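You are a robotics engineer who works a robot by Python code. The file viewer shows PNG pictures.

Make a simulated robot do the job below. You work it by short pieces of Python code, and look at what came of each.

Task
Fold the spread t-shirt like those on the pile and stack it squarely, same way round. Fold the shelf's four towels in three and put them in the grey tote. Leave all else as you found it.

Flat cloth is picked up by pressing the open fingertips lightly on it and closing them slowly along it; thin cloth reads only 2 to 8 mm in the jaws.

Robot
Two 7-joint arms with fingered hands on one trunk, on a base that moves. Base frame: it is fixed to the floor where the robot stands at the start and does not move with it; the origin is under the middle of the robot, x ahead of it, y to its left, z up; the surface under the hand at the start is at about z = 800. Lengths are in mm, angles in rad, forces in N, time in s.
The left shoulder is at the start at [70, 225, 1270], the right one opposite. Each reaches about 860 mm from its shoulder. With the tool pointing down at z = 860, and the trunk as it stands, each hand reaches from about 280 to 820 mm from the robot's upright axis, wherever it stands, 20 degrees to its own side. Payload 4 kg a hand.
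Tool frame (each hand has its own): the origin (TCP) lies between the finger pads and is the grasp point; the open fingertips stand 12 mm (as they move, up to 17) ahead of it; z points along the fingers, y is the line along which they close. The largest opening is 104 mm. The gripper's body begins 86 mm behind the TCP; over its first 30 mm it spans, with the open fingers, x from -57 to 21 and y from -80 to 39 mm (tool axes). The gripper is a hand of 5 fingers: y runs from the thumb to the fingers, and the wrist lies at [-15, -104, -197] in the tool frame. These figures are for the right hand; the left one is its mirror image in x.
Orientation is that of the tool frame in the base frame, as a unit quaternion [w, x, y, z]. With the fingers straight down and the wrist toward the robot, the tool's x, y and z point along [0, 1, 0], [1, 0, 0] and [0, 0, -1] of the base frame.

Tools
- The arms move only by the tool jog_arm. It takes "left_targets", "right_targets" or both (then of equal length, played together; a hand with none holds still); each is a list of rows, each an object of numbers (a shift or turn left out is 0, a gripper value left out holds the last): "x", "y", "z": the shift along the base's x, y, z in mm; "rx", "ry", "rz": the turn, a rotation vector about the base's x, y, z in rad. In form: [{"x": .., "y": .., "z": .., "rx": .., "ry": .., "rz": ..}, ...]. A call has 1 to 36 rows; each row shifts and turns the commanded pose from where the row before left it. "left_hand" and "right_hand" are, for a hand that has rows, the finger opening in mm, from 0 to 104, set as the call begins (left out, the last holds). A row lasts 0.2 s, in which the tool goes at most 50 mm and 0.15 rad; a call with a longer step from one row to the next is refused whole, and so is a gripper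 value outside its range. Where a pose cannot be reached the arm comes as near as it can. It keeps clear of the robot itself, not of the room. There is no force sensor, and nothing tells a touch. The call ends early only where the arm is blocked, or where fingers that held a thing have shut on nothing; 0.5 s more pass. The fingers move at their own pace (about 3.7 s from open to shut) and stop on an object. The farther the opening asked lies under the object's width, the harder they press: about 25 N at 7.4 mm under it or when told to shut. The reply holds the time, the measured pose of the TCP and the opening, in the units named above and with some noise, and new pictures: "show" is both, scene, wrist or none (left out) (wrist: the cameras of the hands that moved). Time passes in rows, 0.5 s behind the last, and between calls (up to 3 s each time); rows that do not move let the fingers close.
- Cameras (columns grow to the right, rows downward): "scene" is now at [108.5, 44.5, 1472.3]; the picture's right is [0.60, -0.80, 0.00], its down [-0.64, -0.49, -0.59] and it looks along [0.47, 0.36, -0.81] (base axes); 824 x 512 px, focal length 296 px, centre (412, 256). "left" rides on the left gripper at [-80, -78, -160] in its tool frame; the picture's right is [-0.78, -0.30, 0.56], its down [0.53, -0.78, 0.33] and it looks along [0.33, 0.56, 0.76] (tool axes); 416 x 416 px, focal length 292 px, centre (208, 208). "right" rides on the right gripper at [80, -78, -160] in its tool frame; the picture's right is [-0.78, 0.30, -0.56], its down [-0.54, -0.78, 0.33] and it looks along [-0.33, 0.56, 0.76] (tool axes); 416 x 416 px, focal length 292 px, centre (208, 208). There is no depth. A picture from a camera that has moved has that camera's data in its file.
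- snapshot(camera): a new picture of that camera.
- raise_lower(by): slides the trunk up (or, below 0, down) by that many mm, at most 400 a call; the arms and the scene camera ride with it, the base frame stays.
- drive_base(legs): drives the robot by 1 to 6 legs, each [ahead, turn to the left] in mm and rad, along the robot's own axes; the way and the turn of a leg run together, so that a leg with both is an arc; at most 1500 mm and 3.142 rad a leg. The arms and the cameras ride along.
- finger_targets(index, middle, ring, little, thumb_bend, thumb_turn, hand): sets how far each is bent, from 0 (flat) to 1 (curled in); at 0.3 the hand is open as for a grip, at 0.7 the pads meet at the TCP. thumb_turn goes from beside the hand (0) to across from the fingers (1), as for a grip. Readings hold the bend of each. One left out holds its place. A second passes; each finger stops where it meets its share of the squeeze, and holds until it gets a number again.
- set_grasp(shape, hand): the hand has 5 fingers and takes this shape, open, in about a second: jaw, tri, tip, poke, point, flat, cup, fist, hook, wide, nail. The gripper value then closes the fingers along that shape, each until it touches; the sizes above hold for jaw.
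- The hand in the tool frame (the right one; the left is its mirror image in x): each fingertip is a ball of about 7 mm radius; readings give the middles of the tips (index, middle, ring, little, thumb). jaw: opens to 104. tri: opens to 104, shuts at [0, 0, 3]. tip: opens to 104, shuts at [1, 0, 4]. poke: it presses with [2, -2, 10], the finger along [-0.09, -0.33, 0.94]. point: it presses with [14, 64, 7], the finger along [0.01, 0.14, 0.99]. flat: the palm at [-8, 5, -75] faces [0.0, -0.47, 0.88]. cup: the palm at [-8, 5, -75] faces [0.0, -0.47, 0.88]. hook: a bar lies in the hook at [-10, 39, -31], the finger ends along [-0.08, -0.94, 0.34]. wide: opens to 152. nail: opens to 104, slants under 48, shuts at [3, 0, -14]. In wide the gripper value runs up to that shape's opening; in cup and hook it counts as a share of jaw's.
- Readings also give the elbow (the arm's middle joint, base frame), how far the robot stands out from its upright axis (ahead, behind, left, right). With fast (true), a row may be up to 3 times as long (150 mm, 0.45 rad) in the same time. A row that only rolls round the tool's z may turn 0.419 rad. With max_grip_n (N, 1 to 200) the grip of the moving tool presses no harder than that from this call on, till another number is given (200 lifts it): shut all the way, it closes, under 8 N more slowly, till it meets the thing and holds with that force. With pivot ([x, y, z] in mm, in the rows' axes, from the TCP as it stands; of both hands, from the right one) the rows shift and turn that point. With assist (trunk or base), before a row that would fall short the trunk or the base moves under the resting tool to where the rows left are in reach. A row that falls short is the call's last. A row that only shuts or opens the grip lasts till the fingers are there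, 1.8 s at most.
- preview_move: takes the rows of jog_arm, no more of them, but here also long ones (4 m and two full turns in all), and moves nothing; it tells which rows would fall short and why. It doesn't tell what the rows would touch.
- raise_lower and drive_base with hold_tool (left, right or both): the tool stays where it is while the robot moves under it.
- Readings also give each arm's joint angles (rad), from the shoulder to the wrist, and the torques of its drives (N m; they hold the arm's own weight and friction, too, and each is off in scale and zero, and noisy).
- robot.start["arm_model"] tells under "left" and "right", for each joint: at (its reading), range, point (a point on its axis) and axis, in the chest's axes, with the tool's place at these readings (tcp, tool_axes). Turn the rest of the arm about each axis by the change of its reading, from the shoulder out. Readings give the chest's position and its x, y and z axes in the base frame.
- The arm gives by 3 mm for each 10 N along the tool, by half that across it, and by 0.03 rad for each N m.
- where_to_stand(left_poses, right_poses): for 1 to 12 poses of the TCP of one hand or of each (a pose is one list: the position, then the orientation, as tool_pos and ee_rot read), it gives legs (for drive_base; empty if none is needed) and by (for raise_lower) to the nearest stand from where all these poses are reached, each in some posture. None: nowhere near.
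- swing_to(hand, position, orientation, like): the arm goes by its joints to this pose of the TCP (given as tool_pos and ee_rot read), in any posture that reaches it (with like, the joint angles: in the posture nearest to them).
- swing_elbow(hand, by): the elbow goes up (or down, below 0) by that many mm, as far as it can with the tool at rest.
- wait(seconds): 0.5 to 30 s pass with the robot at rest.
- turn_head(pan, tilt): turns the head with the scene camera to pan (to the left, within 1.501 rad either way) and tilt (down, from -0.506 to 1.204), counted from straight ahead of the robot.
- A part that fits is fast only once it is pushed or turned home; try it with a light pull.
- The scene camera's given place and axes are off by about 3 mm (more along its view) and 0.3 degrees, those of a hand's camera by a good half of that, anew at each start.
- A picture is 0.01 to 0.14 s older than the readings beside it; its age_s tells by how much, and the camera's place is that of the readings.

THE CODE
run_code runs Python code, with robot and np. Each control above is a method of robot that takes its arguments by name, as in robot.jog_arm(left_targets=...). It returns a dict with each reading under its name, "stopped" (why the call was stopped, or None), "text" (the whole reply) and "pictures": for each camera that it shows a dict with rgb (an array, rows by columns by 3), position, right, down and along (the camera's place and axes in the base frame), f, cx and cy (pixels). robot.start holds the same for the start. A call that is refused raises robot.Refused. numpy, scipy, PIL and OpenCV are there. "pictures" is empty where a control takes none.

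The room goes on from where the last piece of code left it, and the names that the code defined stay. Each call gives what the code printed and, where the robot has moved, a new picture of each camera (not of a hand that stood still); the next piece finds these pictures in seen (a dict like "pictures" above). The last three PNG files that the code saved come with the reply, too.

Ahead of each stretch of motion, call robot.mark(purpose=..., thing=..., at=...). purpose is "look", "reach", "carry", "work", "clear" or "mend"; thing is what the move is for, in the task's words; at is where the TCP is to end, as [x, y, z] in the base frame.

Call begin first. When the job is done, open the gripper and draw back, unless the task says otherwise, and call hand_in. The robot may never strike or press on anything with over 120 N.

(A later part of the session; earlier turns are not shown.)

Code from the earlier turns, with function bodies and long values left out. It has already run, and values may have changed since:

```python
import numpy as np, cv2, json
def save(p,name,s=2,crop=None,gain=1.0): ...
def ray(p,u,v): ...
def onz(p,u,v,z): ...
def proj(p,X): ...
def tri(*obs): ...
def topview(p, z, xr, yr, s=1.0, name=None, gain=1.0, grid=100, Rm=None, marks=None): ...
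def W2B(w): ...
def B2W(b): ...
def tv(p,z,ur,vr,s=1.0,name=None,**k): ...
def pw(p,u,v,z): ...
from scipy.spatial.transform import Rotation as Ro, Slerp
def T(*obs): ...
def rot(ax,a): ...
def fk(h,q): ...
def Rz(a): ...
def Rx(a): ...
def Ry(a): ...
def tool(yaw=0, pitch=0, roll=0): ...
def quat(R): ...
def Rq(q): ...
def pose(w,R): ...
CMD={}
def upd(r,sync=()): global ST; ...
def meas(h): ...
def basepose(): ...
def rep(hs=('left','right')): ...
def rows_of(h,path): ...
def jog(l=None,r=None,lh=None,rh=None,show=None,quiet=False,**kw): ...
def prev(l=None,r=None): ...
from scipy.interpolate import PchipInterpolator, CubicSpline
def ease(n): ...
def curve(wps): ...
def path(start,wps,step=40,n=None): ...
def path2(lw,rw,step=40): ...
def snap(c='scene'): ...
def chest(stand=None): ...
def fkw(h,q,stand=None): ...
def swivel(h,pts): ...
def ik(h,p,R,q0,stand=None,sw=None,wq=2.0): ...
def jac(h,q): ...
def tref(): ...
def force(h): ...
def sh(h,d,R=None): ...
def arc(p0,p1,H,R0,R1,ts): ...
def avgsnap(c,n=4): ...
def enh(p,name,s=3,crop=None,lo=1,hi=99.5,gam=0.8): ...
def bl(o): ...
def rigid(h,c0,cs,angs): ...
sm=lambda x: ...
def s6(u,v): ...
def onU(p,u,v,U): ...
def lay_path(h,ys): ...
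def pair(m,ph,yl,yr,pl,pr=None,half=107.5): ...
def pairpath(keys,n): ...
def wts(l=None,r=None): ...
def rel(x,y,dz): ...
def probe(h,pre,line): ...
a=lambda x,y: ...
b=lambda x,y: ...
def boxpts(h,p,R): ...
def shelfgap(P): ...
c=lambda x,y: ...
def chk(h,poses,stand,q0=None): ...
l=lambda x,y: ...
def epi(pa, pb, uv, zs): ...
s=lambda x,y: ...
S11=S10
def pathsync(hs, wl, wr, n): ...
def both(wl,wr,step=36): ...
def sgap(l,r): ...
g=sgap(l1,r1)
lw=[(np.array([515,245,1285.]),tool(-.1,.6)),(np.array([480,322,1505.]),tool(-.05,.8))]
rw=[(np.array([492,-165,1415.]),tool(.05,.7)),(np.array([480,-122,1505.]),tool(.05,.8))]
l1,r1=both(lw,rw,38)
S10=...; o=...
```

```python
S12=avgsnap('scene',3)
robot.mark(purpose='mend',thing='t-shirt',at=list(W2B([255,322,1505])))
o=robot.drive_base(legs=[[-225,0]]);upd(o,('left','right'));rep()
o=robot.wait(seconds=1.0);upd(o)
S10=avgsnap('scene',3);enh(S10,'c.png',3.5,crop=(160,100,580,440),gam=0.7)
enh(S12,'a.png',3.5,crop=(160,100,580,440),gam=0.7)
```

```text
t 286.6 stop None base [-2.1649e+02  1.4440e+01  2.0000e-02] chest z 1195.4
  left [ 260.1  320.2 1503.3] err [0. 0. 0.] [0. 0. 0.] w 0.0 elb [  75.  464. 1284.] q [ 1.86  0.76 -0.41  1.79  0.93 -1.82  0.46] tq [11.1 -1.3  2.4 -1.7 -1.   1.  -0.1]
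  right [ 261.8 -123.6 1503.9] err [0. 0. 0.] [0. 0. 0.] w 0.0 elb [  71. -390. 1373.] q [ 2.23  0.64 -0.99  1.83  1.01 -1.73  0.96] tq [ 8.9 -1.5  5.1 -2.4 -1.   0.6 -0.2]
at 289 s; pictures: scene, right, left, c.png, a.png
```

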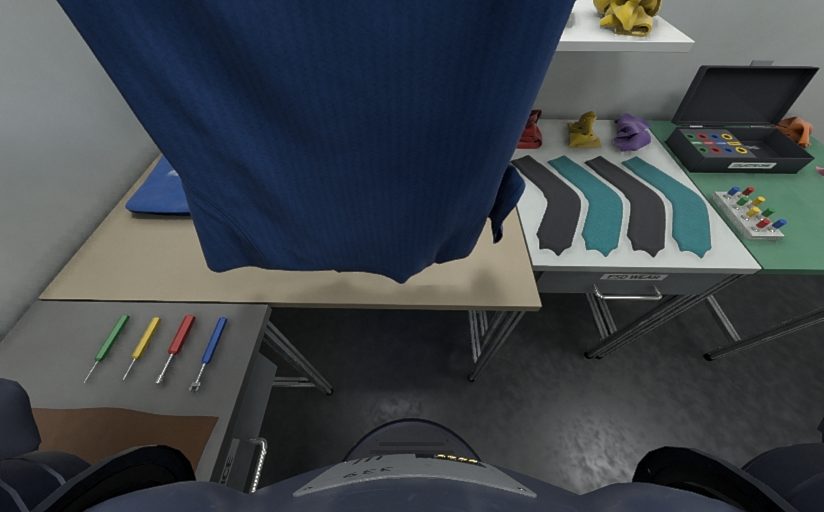

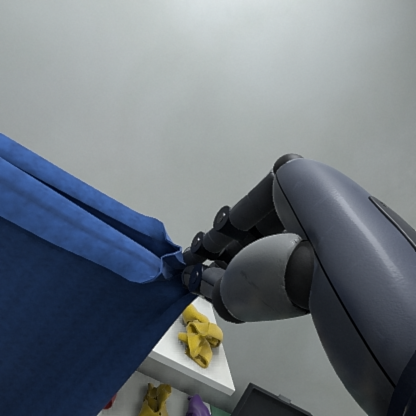

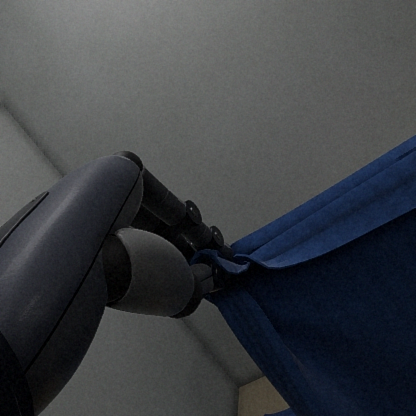

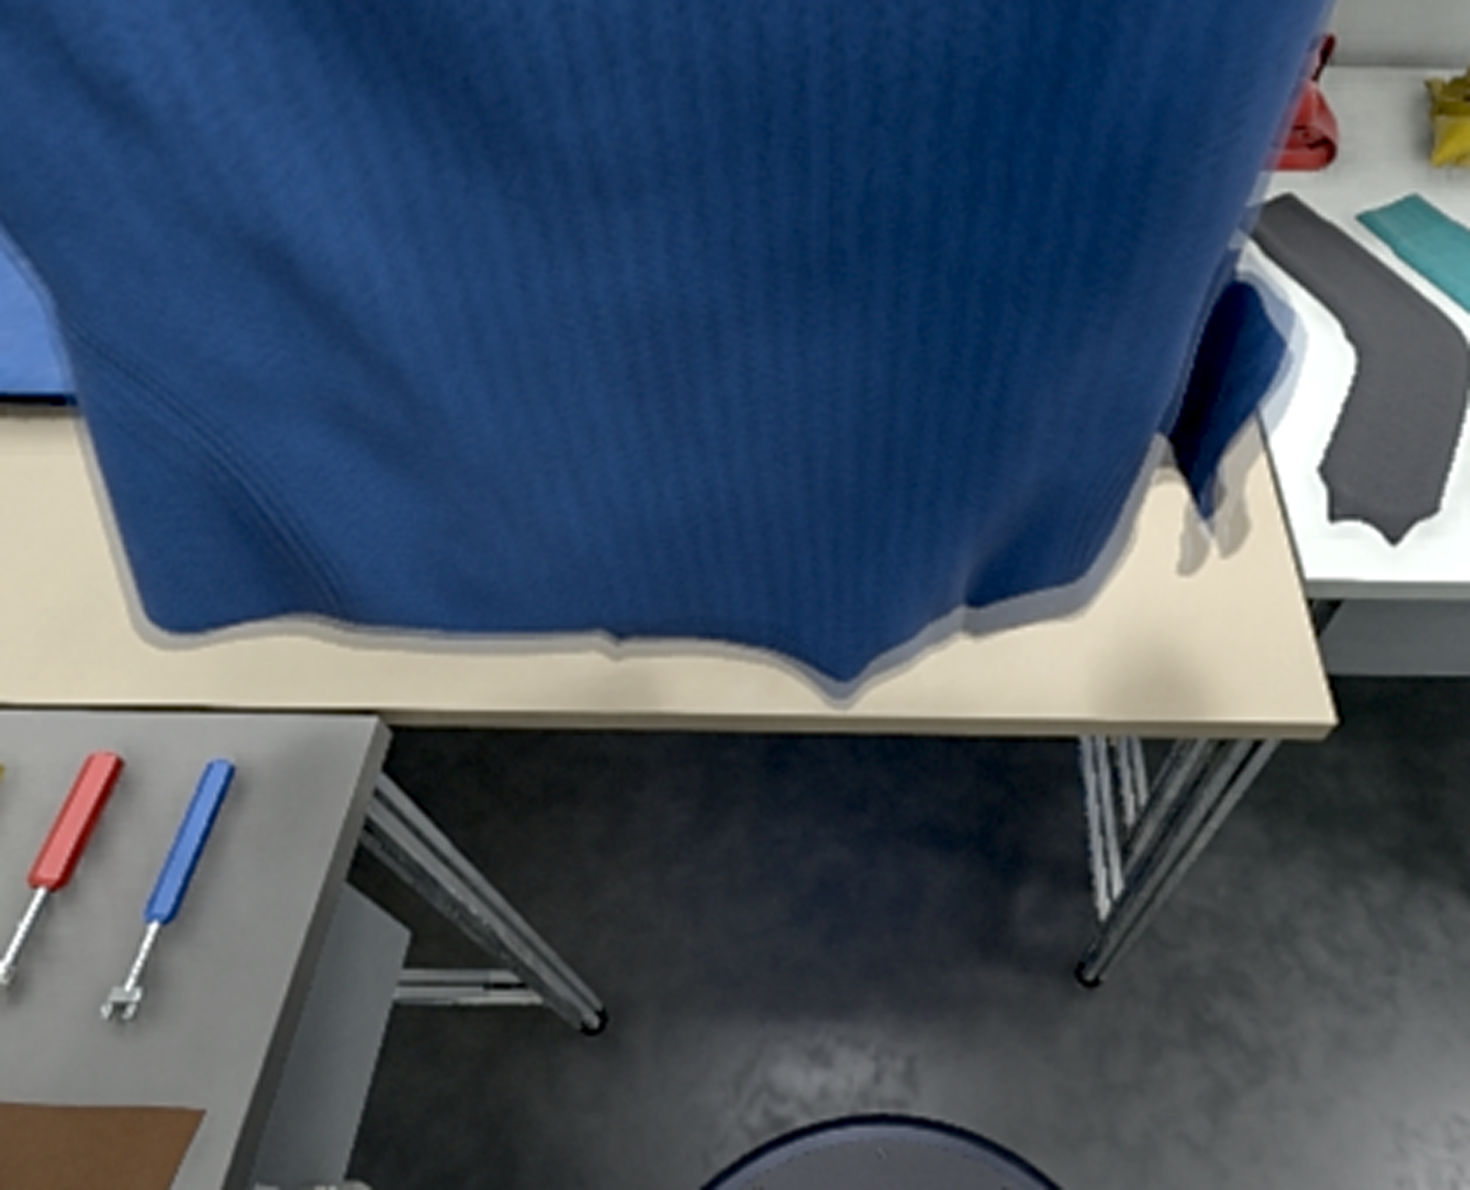

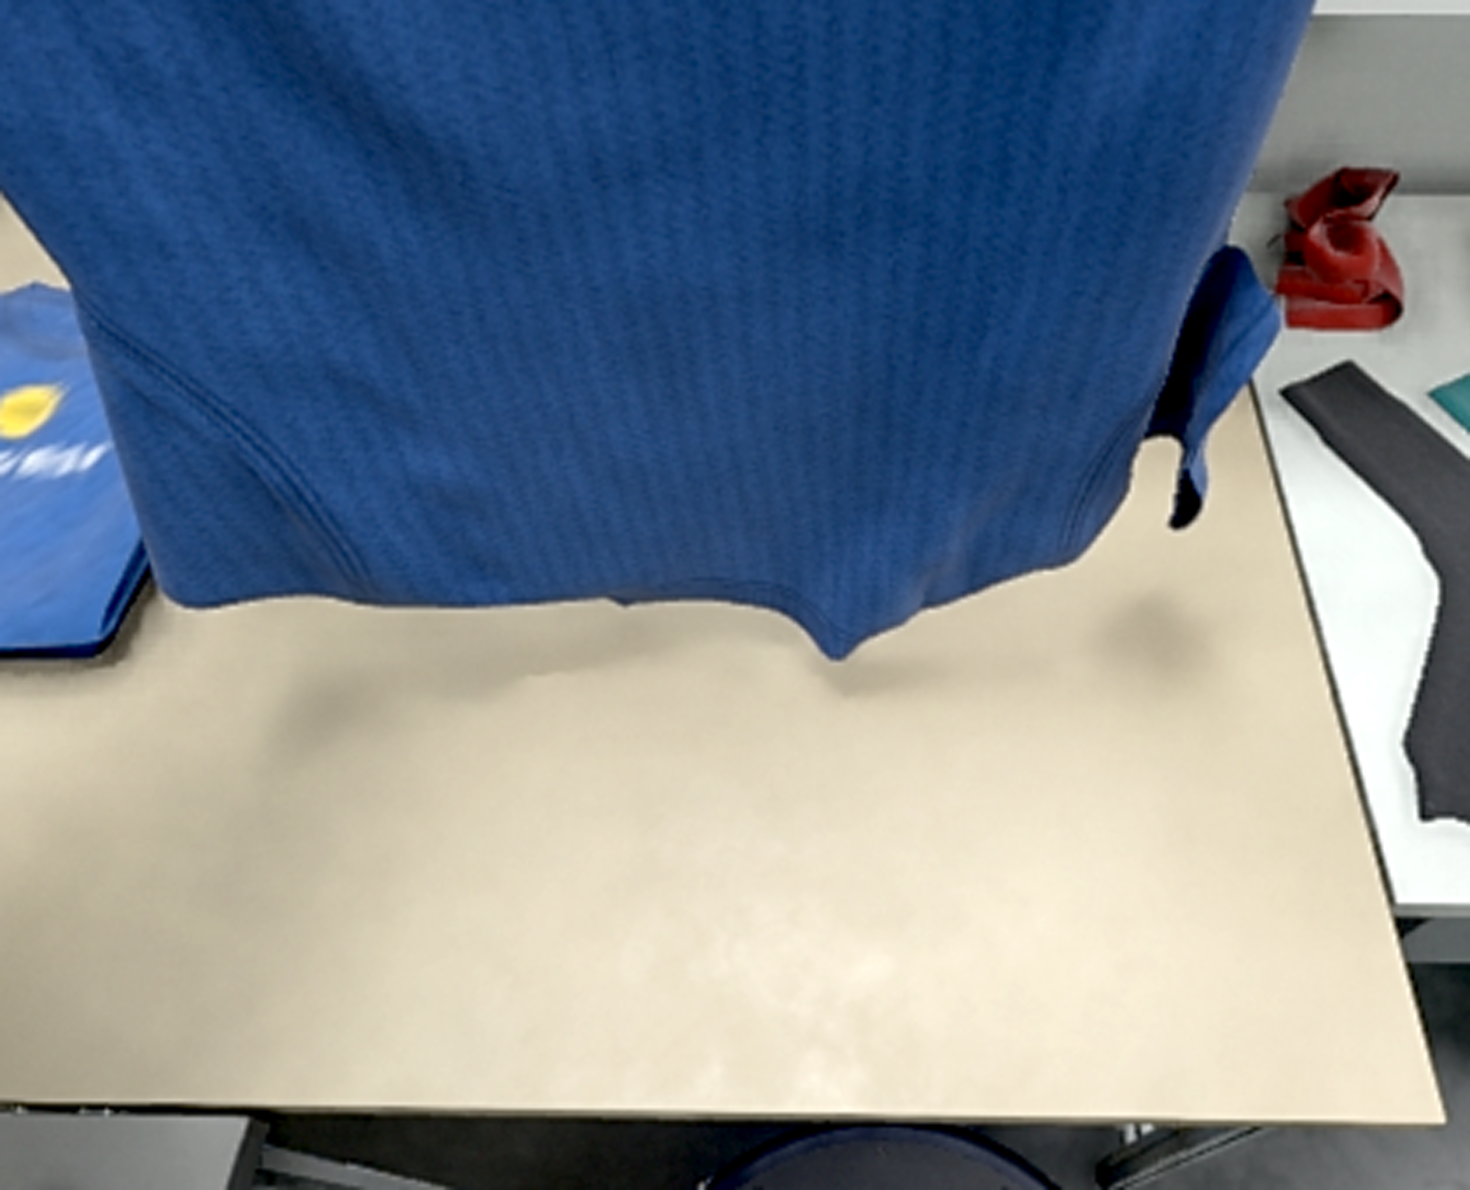

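```python
print('collar tips',[pw(S10,160+842/3.5,100+690/3.5,z) for z in (815,835,855)])
K=[(228,1485,.8),(262,1452,.78),(365,1362,.7),(490,1232,.6),(565,1130,.6),(585,1035,.6)]
lw=[(np.array([U,332,z]),tool(-.05,p)) for U,z,p in K]
rw=[(np.array([U,-112,z]),tool(.05,p)) for U,z,p in K]
l1,r1=both(lw,rw,30)
g=sgap(l1,r1);print(len(l1),min(g))
o=prev(l1,r1)
if 'every row' in o['text'] and min(g)>15:
    robot.mark(purpose='mend',thing='t-shirt',at=list(W2B([585,332,1035])))
    o=jog(l1,r1)
    S10=avgsnap('scene',3);enh(S10,'c.png',3.5,crop=(160,60,580,360),gam=0.7)
```

```text
collar tips [array([210.8,  44.9, 815. ]), array([200.4,  43.9, 835. ]), array([189.9,  42.9, 855. ])]
24 44
every row is in reach
left fingertips at the last pose, as now bent (base frame): [[414.0, 528.0, 1035.0], [405.0, 545.0, 1032.0], [398.0, 557.0, 1036.0], [418.0, 581.0, 1070.0], [403.0, 530.0, 1031.0]]
right fingertips at the last pose, as now bent (base frame): [[581.0, 130.0, 1035.0], [585.0, 111.0, 1033.0], [591.0, 97.0, 1036.0], [593.0, 81.0, 1047.0], [575.0, 120.0, 1029.0]]
t 297.3 stop None base [-2.1672e+02  1.4430e+01  2.0000e-02] chest z 1194.2
  left [ 581.5  331.2 1036.3] err [-3.5 -0.8  1.3] [ 0.002 -0.006  0.002] w 0.0 elb [  91.  422. 1062.] q [ 1.02  0.61 -0.68  1.21  0.57 -0.65  0.37] tq [17.5  4.4  5.6  4.2 -0.5  0.8 -0.1]
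  right [ 581.5 -111.7 1036.4] err [-3.5  0.3  1.4] [ 0.    -0.007 -0.001] w 0.0 elb [ 153. -345. 1133.] q [ 1.35  0.49 -1.38  1.3   0.27 -0.82  1.21] tq [14.9  1.2  7.9  1.  -0.7  0.1 -0.1]
at 298 s; pictures: scene, right, left, c.png
```

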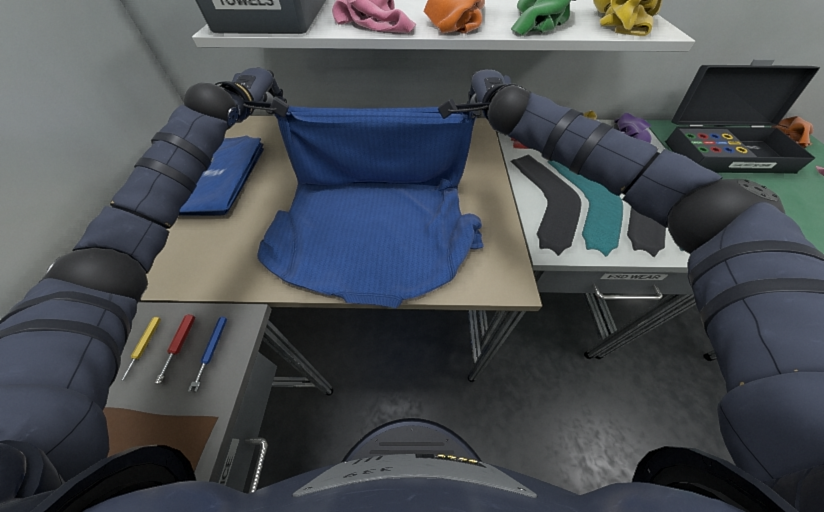

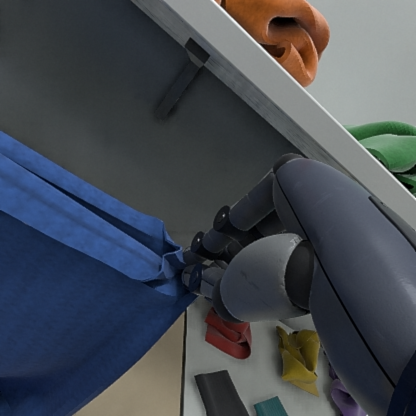

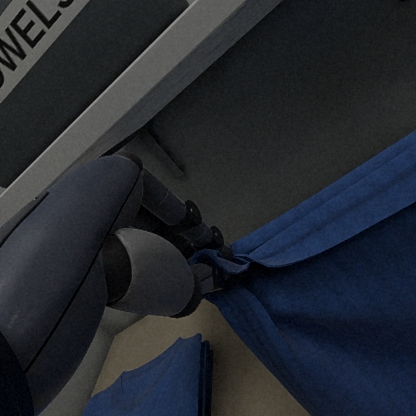

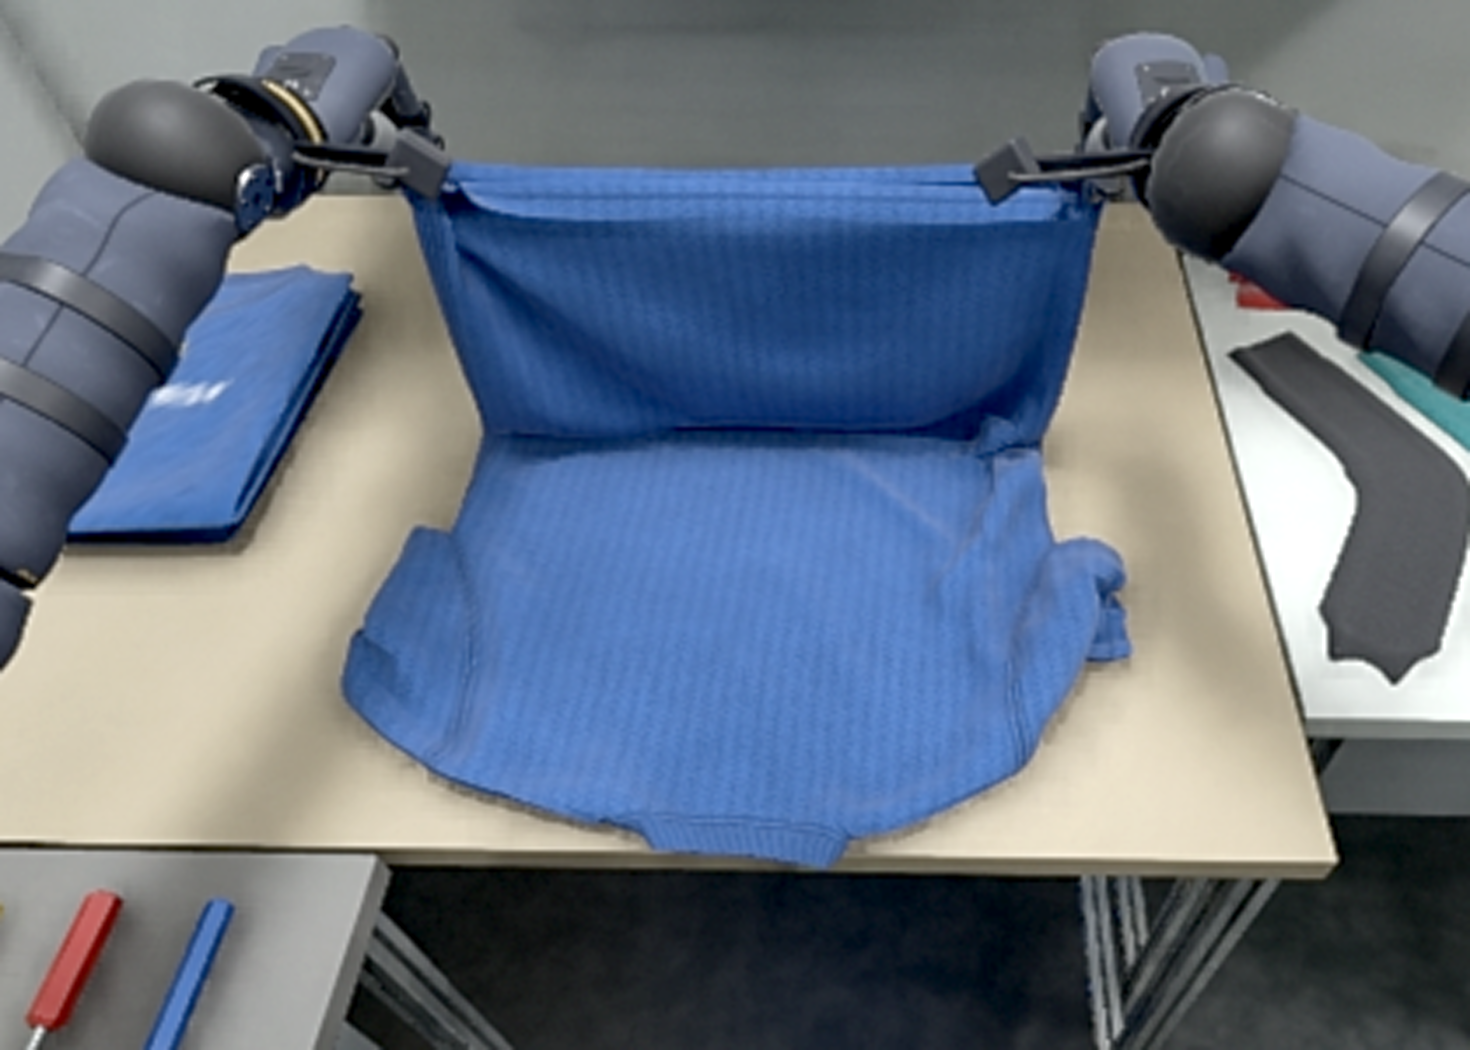

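```python
S10=avgsnap('scene',6)
tv(S10,806,(150,620),(-260,500),2,'a.png',grid=50,gain=1.6)
enh(S10,'c.png',6,crop=(245,190,500,320),gam=0.7,hi=75)
```

```text
at 298 s; pictures: a.png, c.png
```

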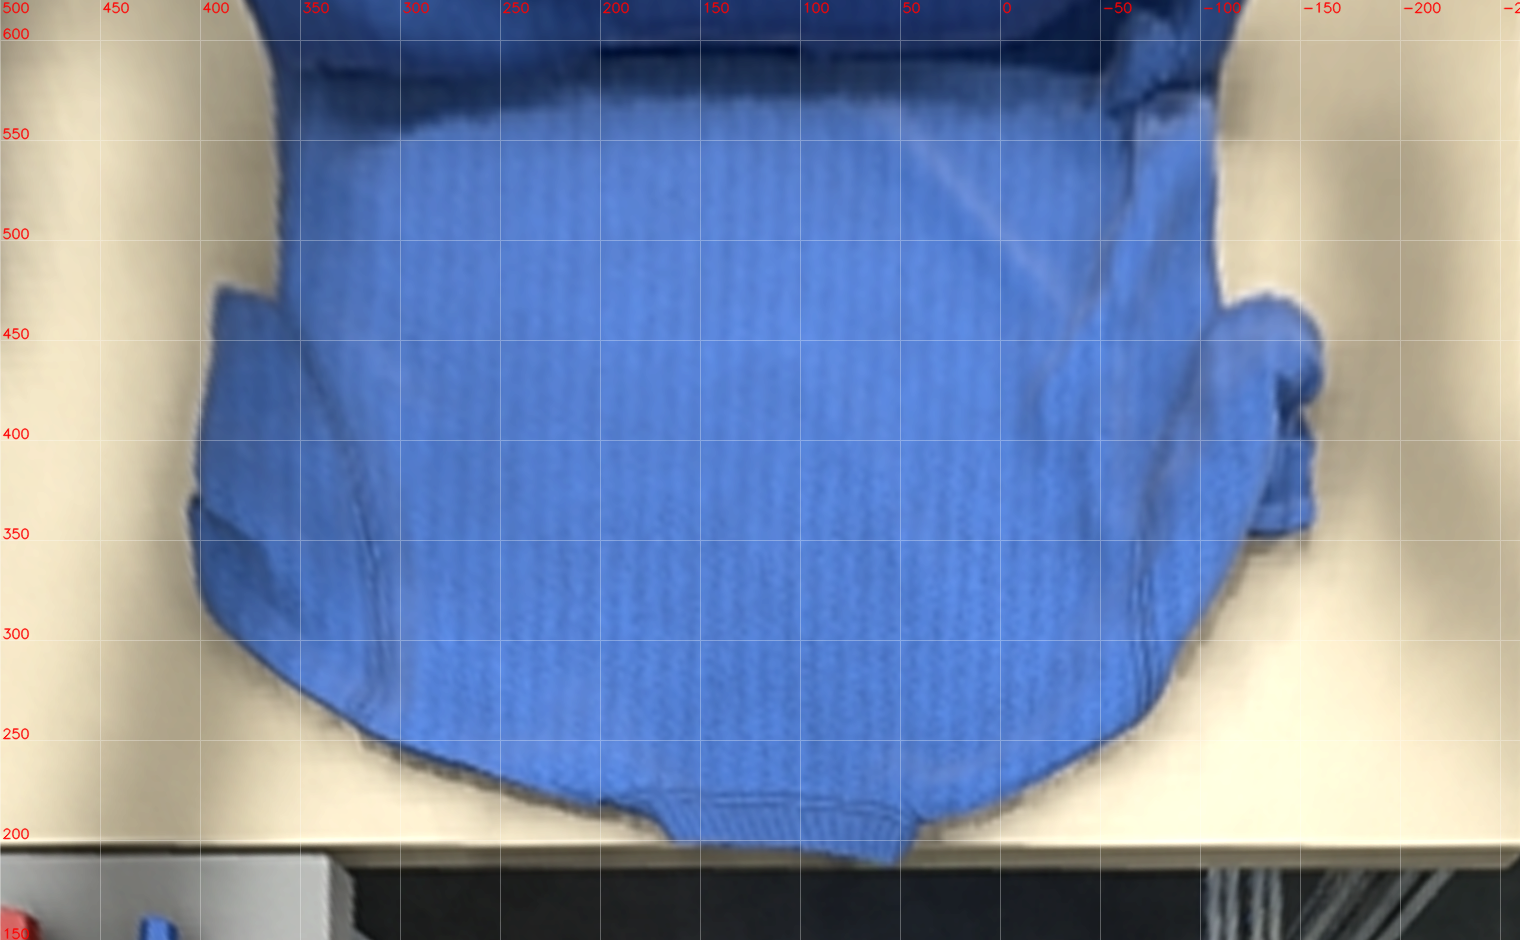

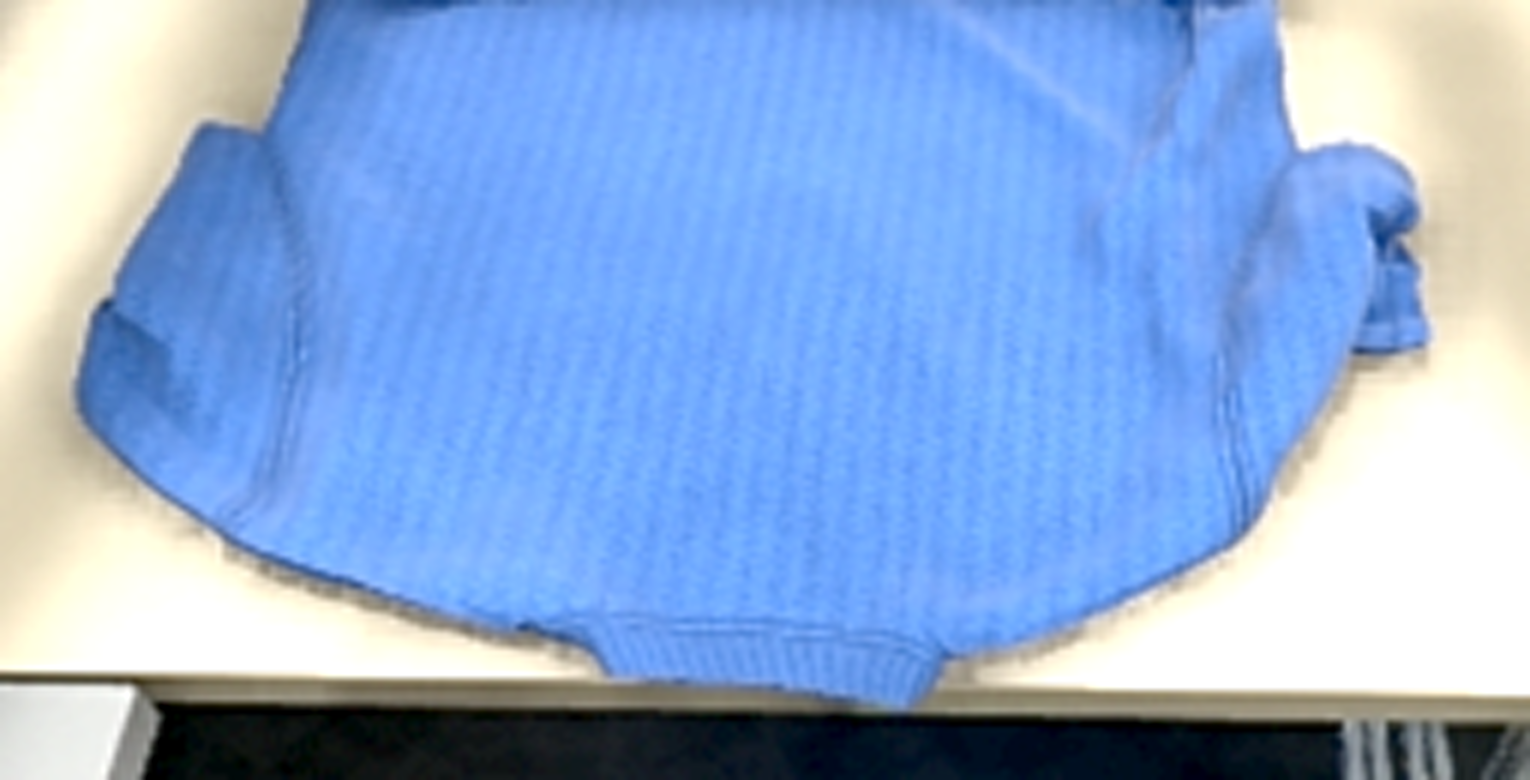

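```python
robot.mark(purpose='mend',thing='t-shirt',at=list(W2B([862,335,822])))
o=robot.drive_base(legs=[[268,-0.02]],hold_tool='both');upd(o,('left','right'));rep()
K=[(690,950,.6),(790,875,.5),(845,835,.4),(866,820,.35)]
lw=[(np.array([U,338,z]),tool(-.05,p)) for U,z,p in K]
rw=[(np.array([U,-108,z]),tool(.05,p)) for U,z,p in K]
l1,r1=both(lw,rw,32)
g=sgap(l1,r1);print(len(l1),min(g))
o=prev(l1,r1)
if 'every row' in o['text'] and min(g)>15:
    o=jog(l1,r1)
    S10=avgsnap('scene',4);tv(S10,806,(150,950),(-260,500),1.6,'a.png',grid=50,gain=1.6)
```

```text
t 303.6 stop None base [ 5.316e+01  1.438e+01 -1.000e-02] chest z 1195.6
  left [ 581.9  332.7 1036.4] err [0. 0. 0.] [0. 0. 0.] w 0.0 elb [ 150.  560. 1117.] q [ 0.09  1.33 -0.19  2.32  0.3  -0.82  1.12] tq [ 6.4 11.2  6.6  1.1 -0.9  0.2 -0.1]
  right [ 581.4 -111.  1036.2] err [0. 0. 0.] [0. 0. 0.] w 0.0 elb [ 342. -443. 1113.] q [ 1.2   0.84 -1.4   2.37  0.08 -1.49  1.44] tq [ 9.6  2.2  7.   1.2 -1.  -0.2 -0.1]
12 47
every row is in reach
left fingertips at the last pose, as now bent (base frame): [[673.0, 644.0, 818.0], [664.0, 660.0, 816.0], [657.0, 673.0, 820.0], [684.0, 700.0, 846.0], [662.0, 646.0, 816.0]]
right fingertips at the last pose, as now bent (base frame): [[841.0, 244.0, 817.0], [844.0, 226.0, 817.0], [851.0, 211.0, 820.0], [856.0, 197.0, 832.0], [834.0, 234.0, 815.0]]
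t 306.8 stop None base [ 5.285e+01  1.440e+01 -1.000e-02] chest z 1195.7
  left [865.6 336.9 822.1] err [-0.4 -1.1  2.1] [-0.003 -0.003 -0.001] w 0.0 elb [ 402.  347. 1057.] q [ 1.08  0.38 -1.    0.46  1.15 -0.32 -0.12] tq [17.4  3.7  2.7  2.2 -0.4  0.9 -0.1]
  right [ 865.3 -108.1  820.9] err [-0.7 -0.1  0.9] [-0.005  0.001  0.004] w 0.0 elb [ 429. -237. 1076.] q [ 1.2   0.14 -1.57  0.55  0.52 -0.42  1.06] tq [15.4  1.   3.9  0.5 -0.5  0.2 -0.1]
at 307 s; pictures: scene, right, left, a.png
```

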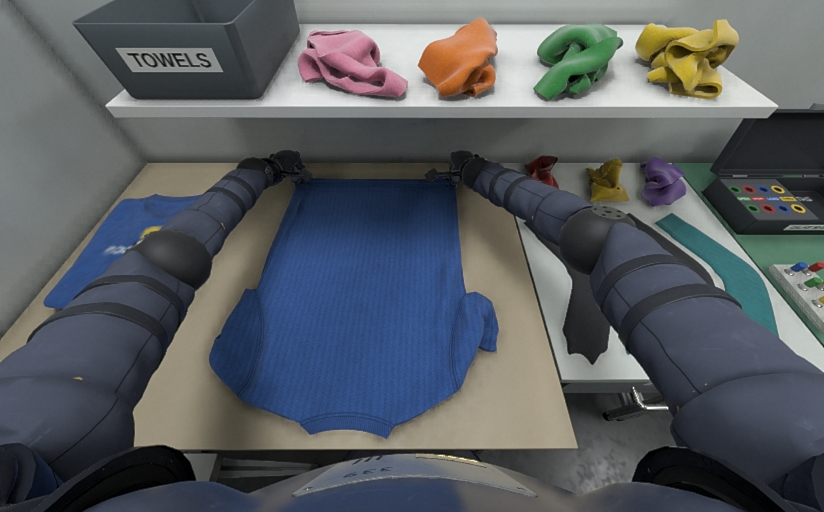

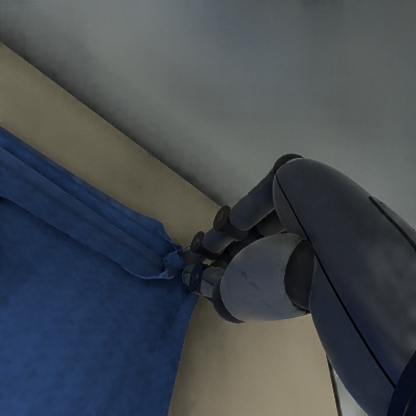

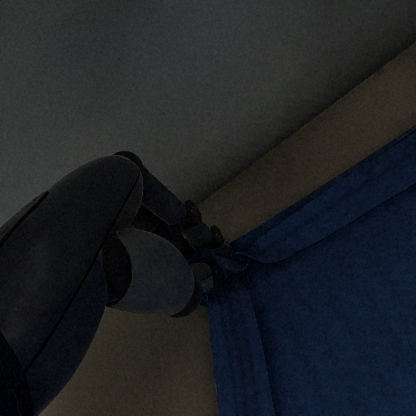

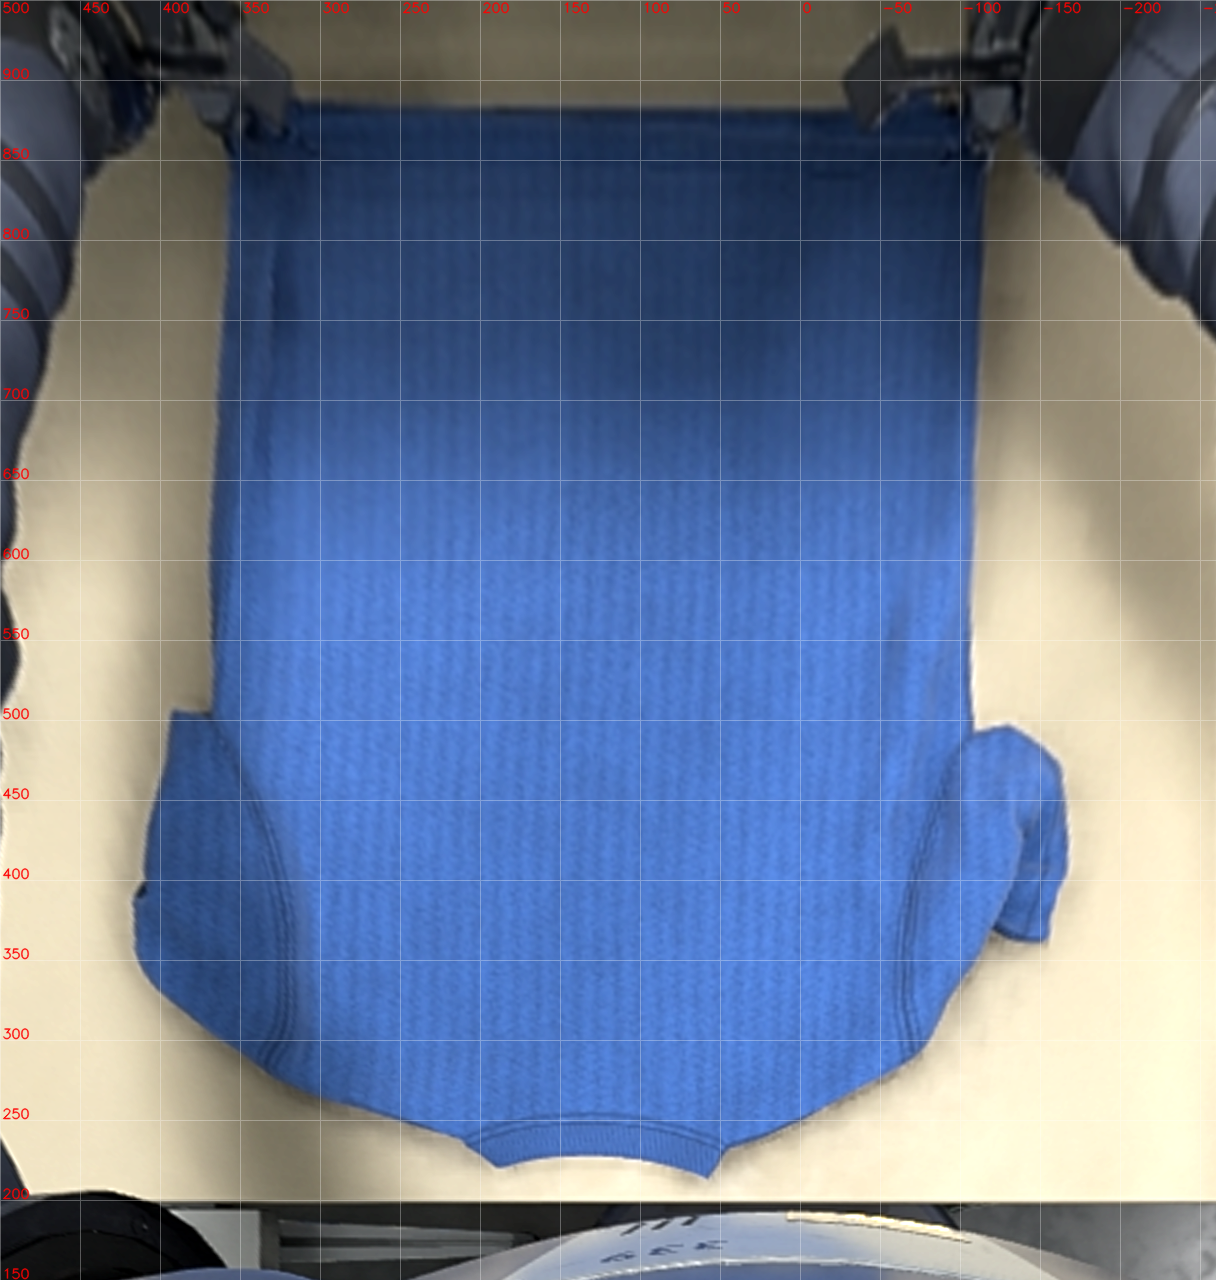

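```python
robot.mark(purpose='clear',thing='t-shirt hem',at=list(W2B([912,342,828])))
o=robot.drive_base(legs=[[36,0]],hold_tool='both');upd(o,('left','right'));rep()
K=[(868,824,.36),(885,826,.4),(912,828,.5)]
lw=[(np.array([U,338+i*3,z]),tool(-.05,p)) for i,(U,z,p) in enumerate(K)]
rw=[(np.array([U,-108-i*3,z]),tool(.05,p)) for i,(U,z,p) in enumerate(K)]
l1,r1=pathsync(None,lw,rw,8)
o=prev(l1,r1)
if 'every row' in o['text']:
    o=jog(l1,r1,lh=30,rh=30)
    S10=avgsnap('scene',4);tv(S10,806,(650,970),(-260,500),1.6,'a.png',grid=50,gain=2.2)
    RP=avgsnap('right',3);enh(RP,'b.png',2,gam=0.7)
```

```text
t 308.6 stop None base [87.33 16.9  -0.  ] chest z 1196.0
  left [865.4 337.5 821.5] err [0. 0. 0.] [0. 0. 0.] w 0.0 elb [ 399.  399. 1035.] q [ 0.94  0.56 -0.97  0.85  0.74 -0.41  0.34] tq [15.5  4.5  4.   2.  -0.2  0.5 -0.2]
  right [ 865.4 -107.6  820.4] err [0. 0. 0.] [0. 0. 0.] w 0.0 elb [ 454. -289. 1071.] q [ 1.17  0.3  -1.56  0.9   0.33 -0.58  1.26] tq [15.   1.   6.   0.1 -0.5  0.1 -0.2]
every row is in reach
left fingertips at the last pose, as now bent (base frame): [[715.0, 668.0, 825.0], [706.0, 685.0, 824.0], [698.0, 697.0, 827.0], [721.0, 722.0, 858.0], [704.0, 670.0, 823.0]]
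right fingertips at the last pose, as now bent (base frame): [[887.0, 257.0, 825.0], [890.0, 238.0, 824.0], [896.0, 224.0, 827.0], [900.0, 209.0, 839.0], [881.0, 247.0, 822.0]]
t 310.7 stop None base [87.33 16.9  -0.  ] chest z 1196.0
  left [912.7 344.7 827.7] err [ 0.7  0.7 -0.3] [0.005 0.006 0.003] w 29.8 elb [ 435.  353. 1053.] q [ 1.06  0.4  -1.1   0.46  1.41 -0.13 -0.29] tq [18.3  2.3  3.2  2.7  0.1  1.  -0. ]
  right [ 912.2 -113.8  826.8] err [ 0.2  0.2 -1.2] [-0.004  0.007  0.002] w 30.4 elb [ 457. -246. 1060.] q [ 1.14  0.17 -1.47  0.59  0.05 -0.38  1.4 ] tq [15.8 -0.6  4.3  1.2 -0.3  0.4 -0.1]
at 311 s; pictures: scene, right, left, a.png, b.png
```

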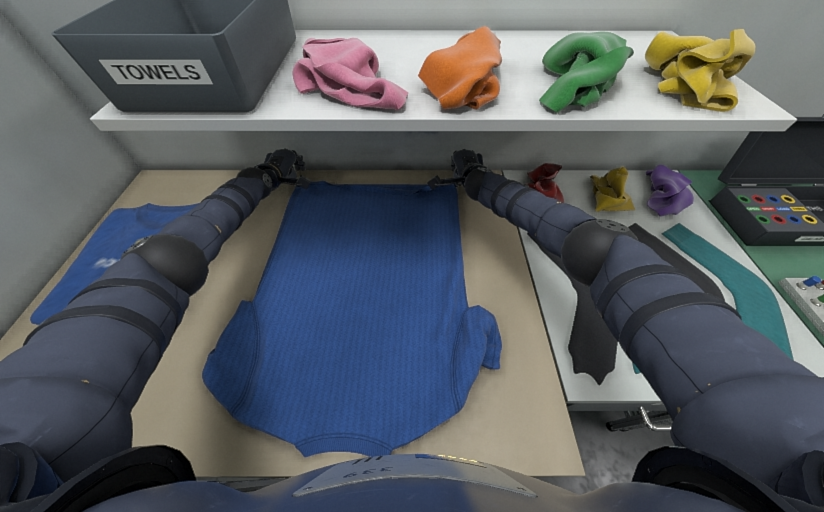

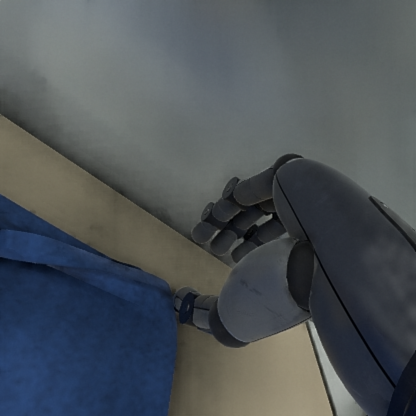

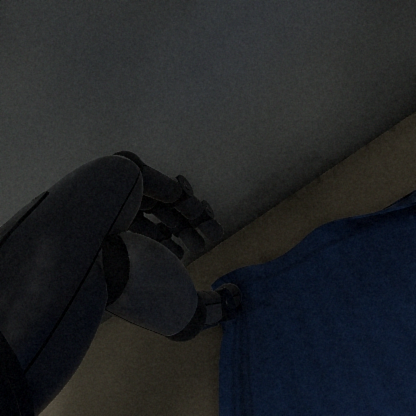

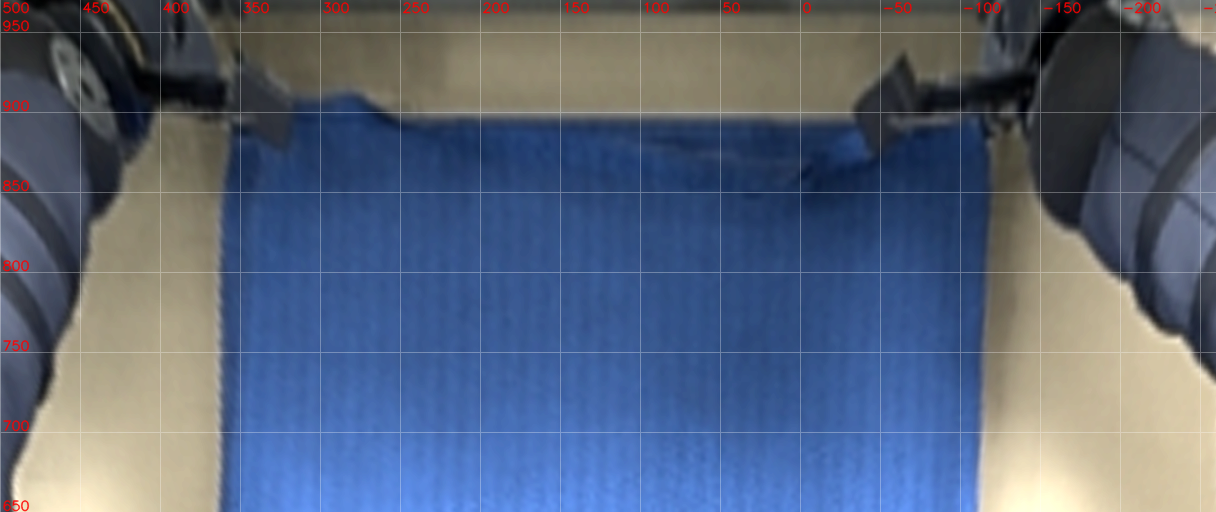

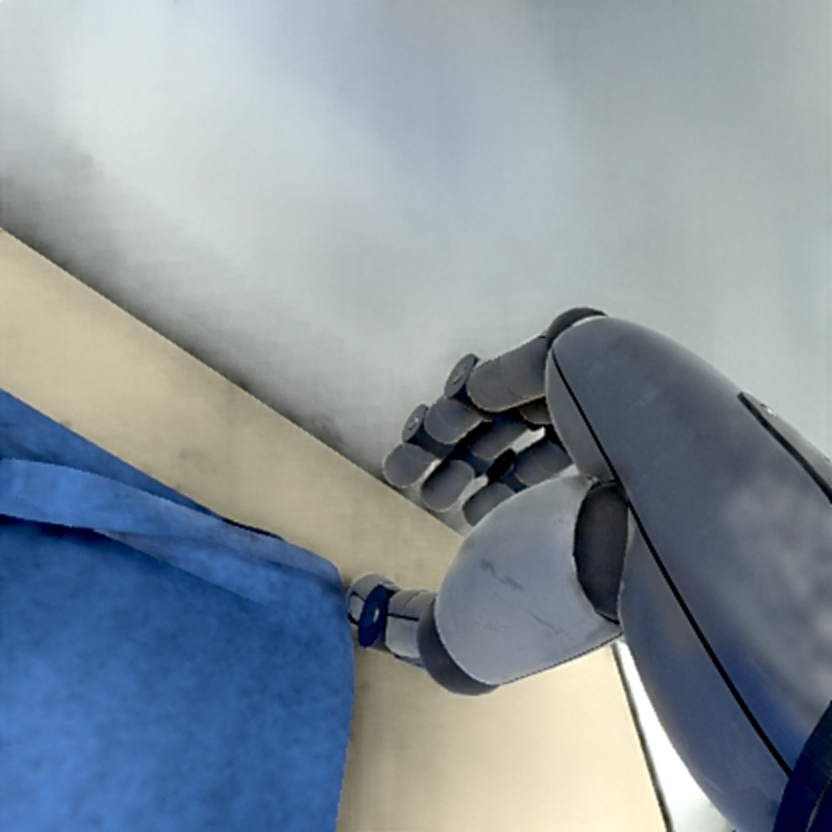

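```python
robot.mark(purpose='reach',thing='t-shirt sleeves',at=list(W2B([362,405,850])))
l1,r1=both([(np.array([900,346,865.]),tool(-.05,.5)),(np.array([770,375,905.]),tool(-.3,.35))],[(np.array([900,-115,865.]),tool(.05,.5)),(np.array([770,-130,905.]),tool(.3,.35))],40)
o=jog(l1,r1,lh=36,rh=34,quiet=True)
o=robot.drive_base(legs=[[-205,0]]);upd(o,('left','right'));rep()
S10=avgsnap('scene',4)
l1,r1=both([(np.array([430,398,895.]),tool(-.95,.08)),(np.array([365,404,855.]),tool(-1.25,0))],[(np.array([450,-142,895.]),tool(.95,.08)),(np.array([384,-148,855.]),tool(1.25,0))],38)
o=prev(l1,r1)
if 'every row' in o['text']:
    o=jog(l1,r1)
    RP=avgsnap('right',3);enh(RP,'b.png',3,gam=0.7)
    LP=avgsnap('left',6);enh(LP,'c.png',3,gam=0.7)
    tv(S10,806,(150,950),(-260,500),1.6,'a.png',grid=50,gain=1.6)
```

```text
t 314.9 stop None base [-117.93   14.23    0.  ] chest z 1195.4
  left [561.  376.5 905.3] err [0. 0. 0.] [0. 0. 0.] w 34.7 elb [ 106.  510. 1086.] q [ 0.91  1.01 -1.01  1.38  1.25 -0.49 -0.01] tq [13.4  6.9  7.1  2.5 -0.1  1.1  0.1]
  right [ 562.1 -128.9  905.3] err [0. 0. 0.] [0. 0. 0.] w 33.6 elb [ 204. -413. 1129.] q [ 1.32  0.72 -1.64  1.57  0.48 -0.63  1.13] tq [12.8  0.8  8.4  1.  -0.6  0.5 -0. ]
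every row is in reach
left fingertips at the last pose, as now bent (base frame): [[192.0, 492.0, 850.0], [205.0, 503.0, 850.0], [218.0, 513.0, 853.0], [230.0, 522.0, 866.0], [163.0, 534.0, 851.0]]
right fingertips at the last pose, as now bent (base frame): [[404.0, 36.0, 850.0], [421.0, 38.0, 850.0], [437.0, 39.0, 854.0], [453.0, 42.0, 866.0], [414.0, -12.0, 851.0]]
t 317.2 stop None base [-117.93   14.23    0.  ] chest z 1192.1
  left [365.7 404.  854.1] err [ 0.7 -0.  -0.9] [-0.004 -0.002 -0.005] w 34.7 elb [  45.  547. 1111.] q [ 0.77  1.24 -0.96  1.48  1.97 -1.13 -1.26] tq [10.   9.1  6.8  1.8  0.6  0.2  0.1]
  right [ 384.8 -148.4  853.8] err [ 0.8 -0.4 -1.2] [-0.003 -0.001 -0.004] w 33.6 elb [ 172. -455. 1183.] q [ 1.57  0.89 -2.01  1.75  1.89 -0.56 -0.65] tq [11.1 -0.2  7.9  0.   0.2  0.6 -0.1]
at 317 s; pictures: scene, right, left, b.png, c.png, a.png
```

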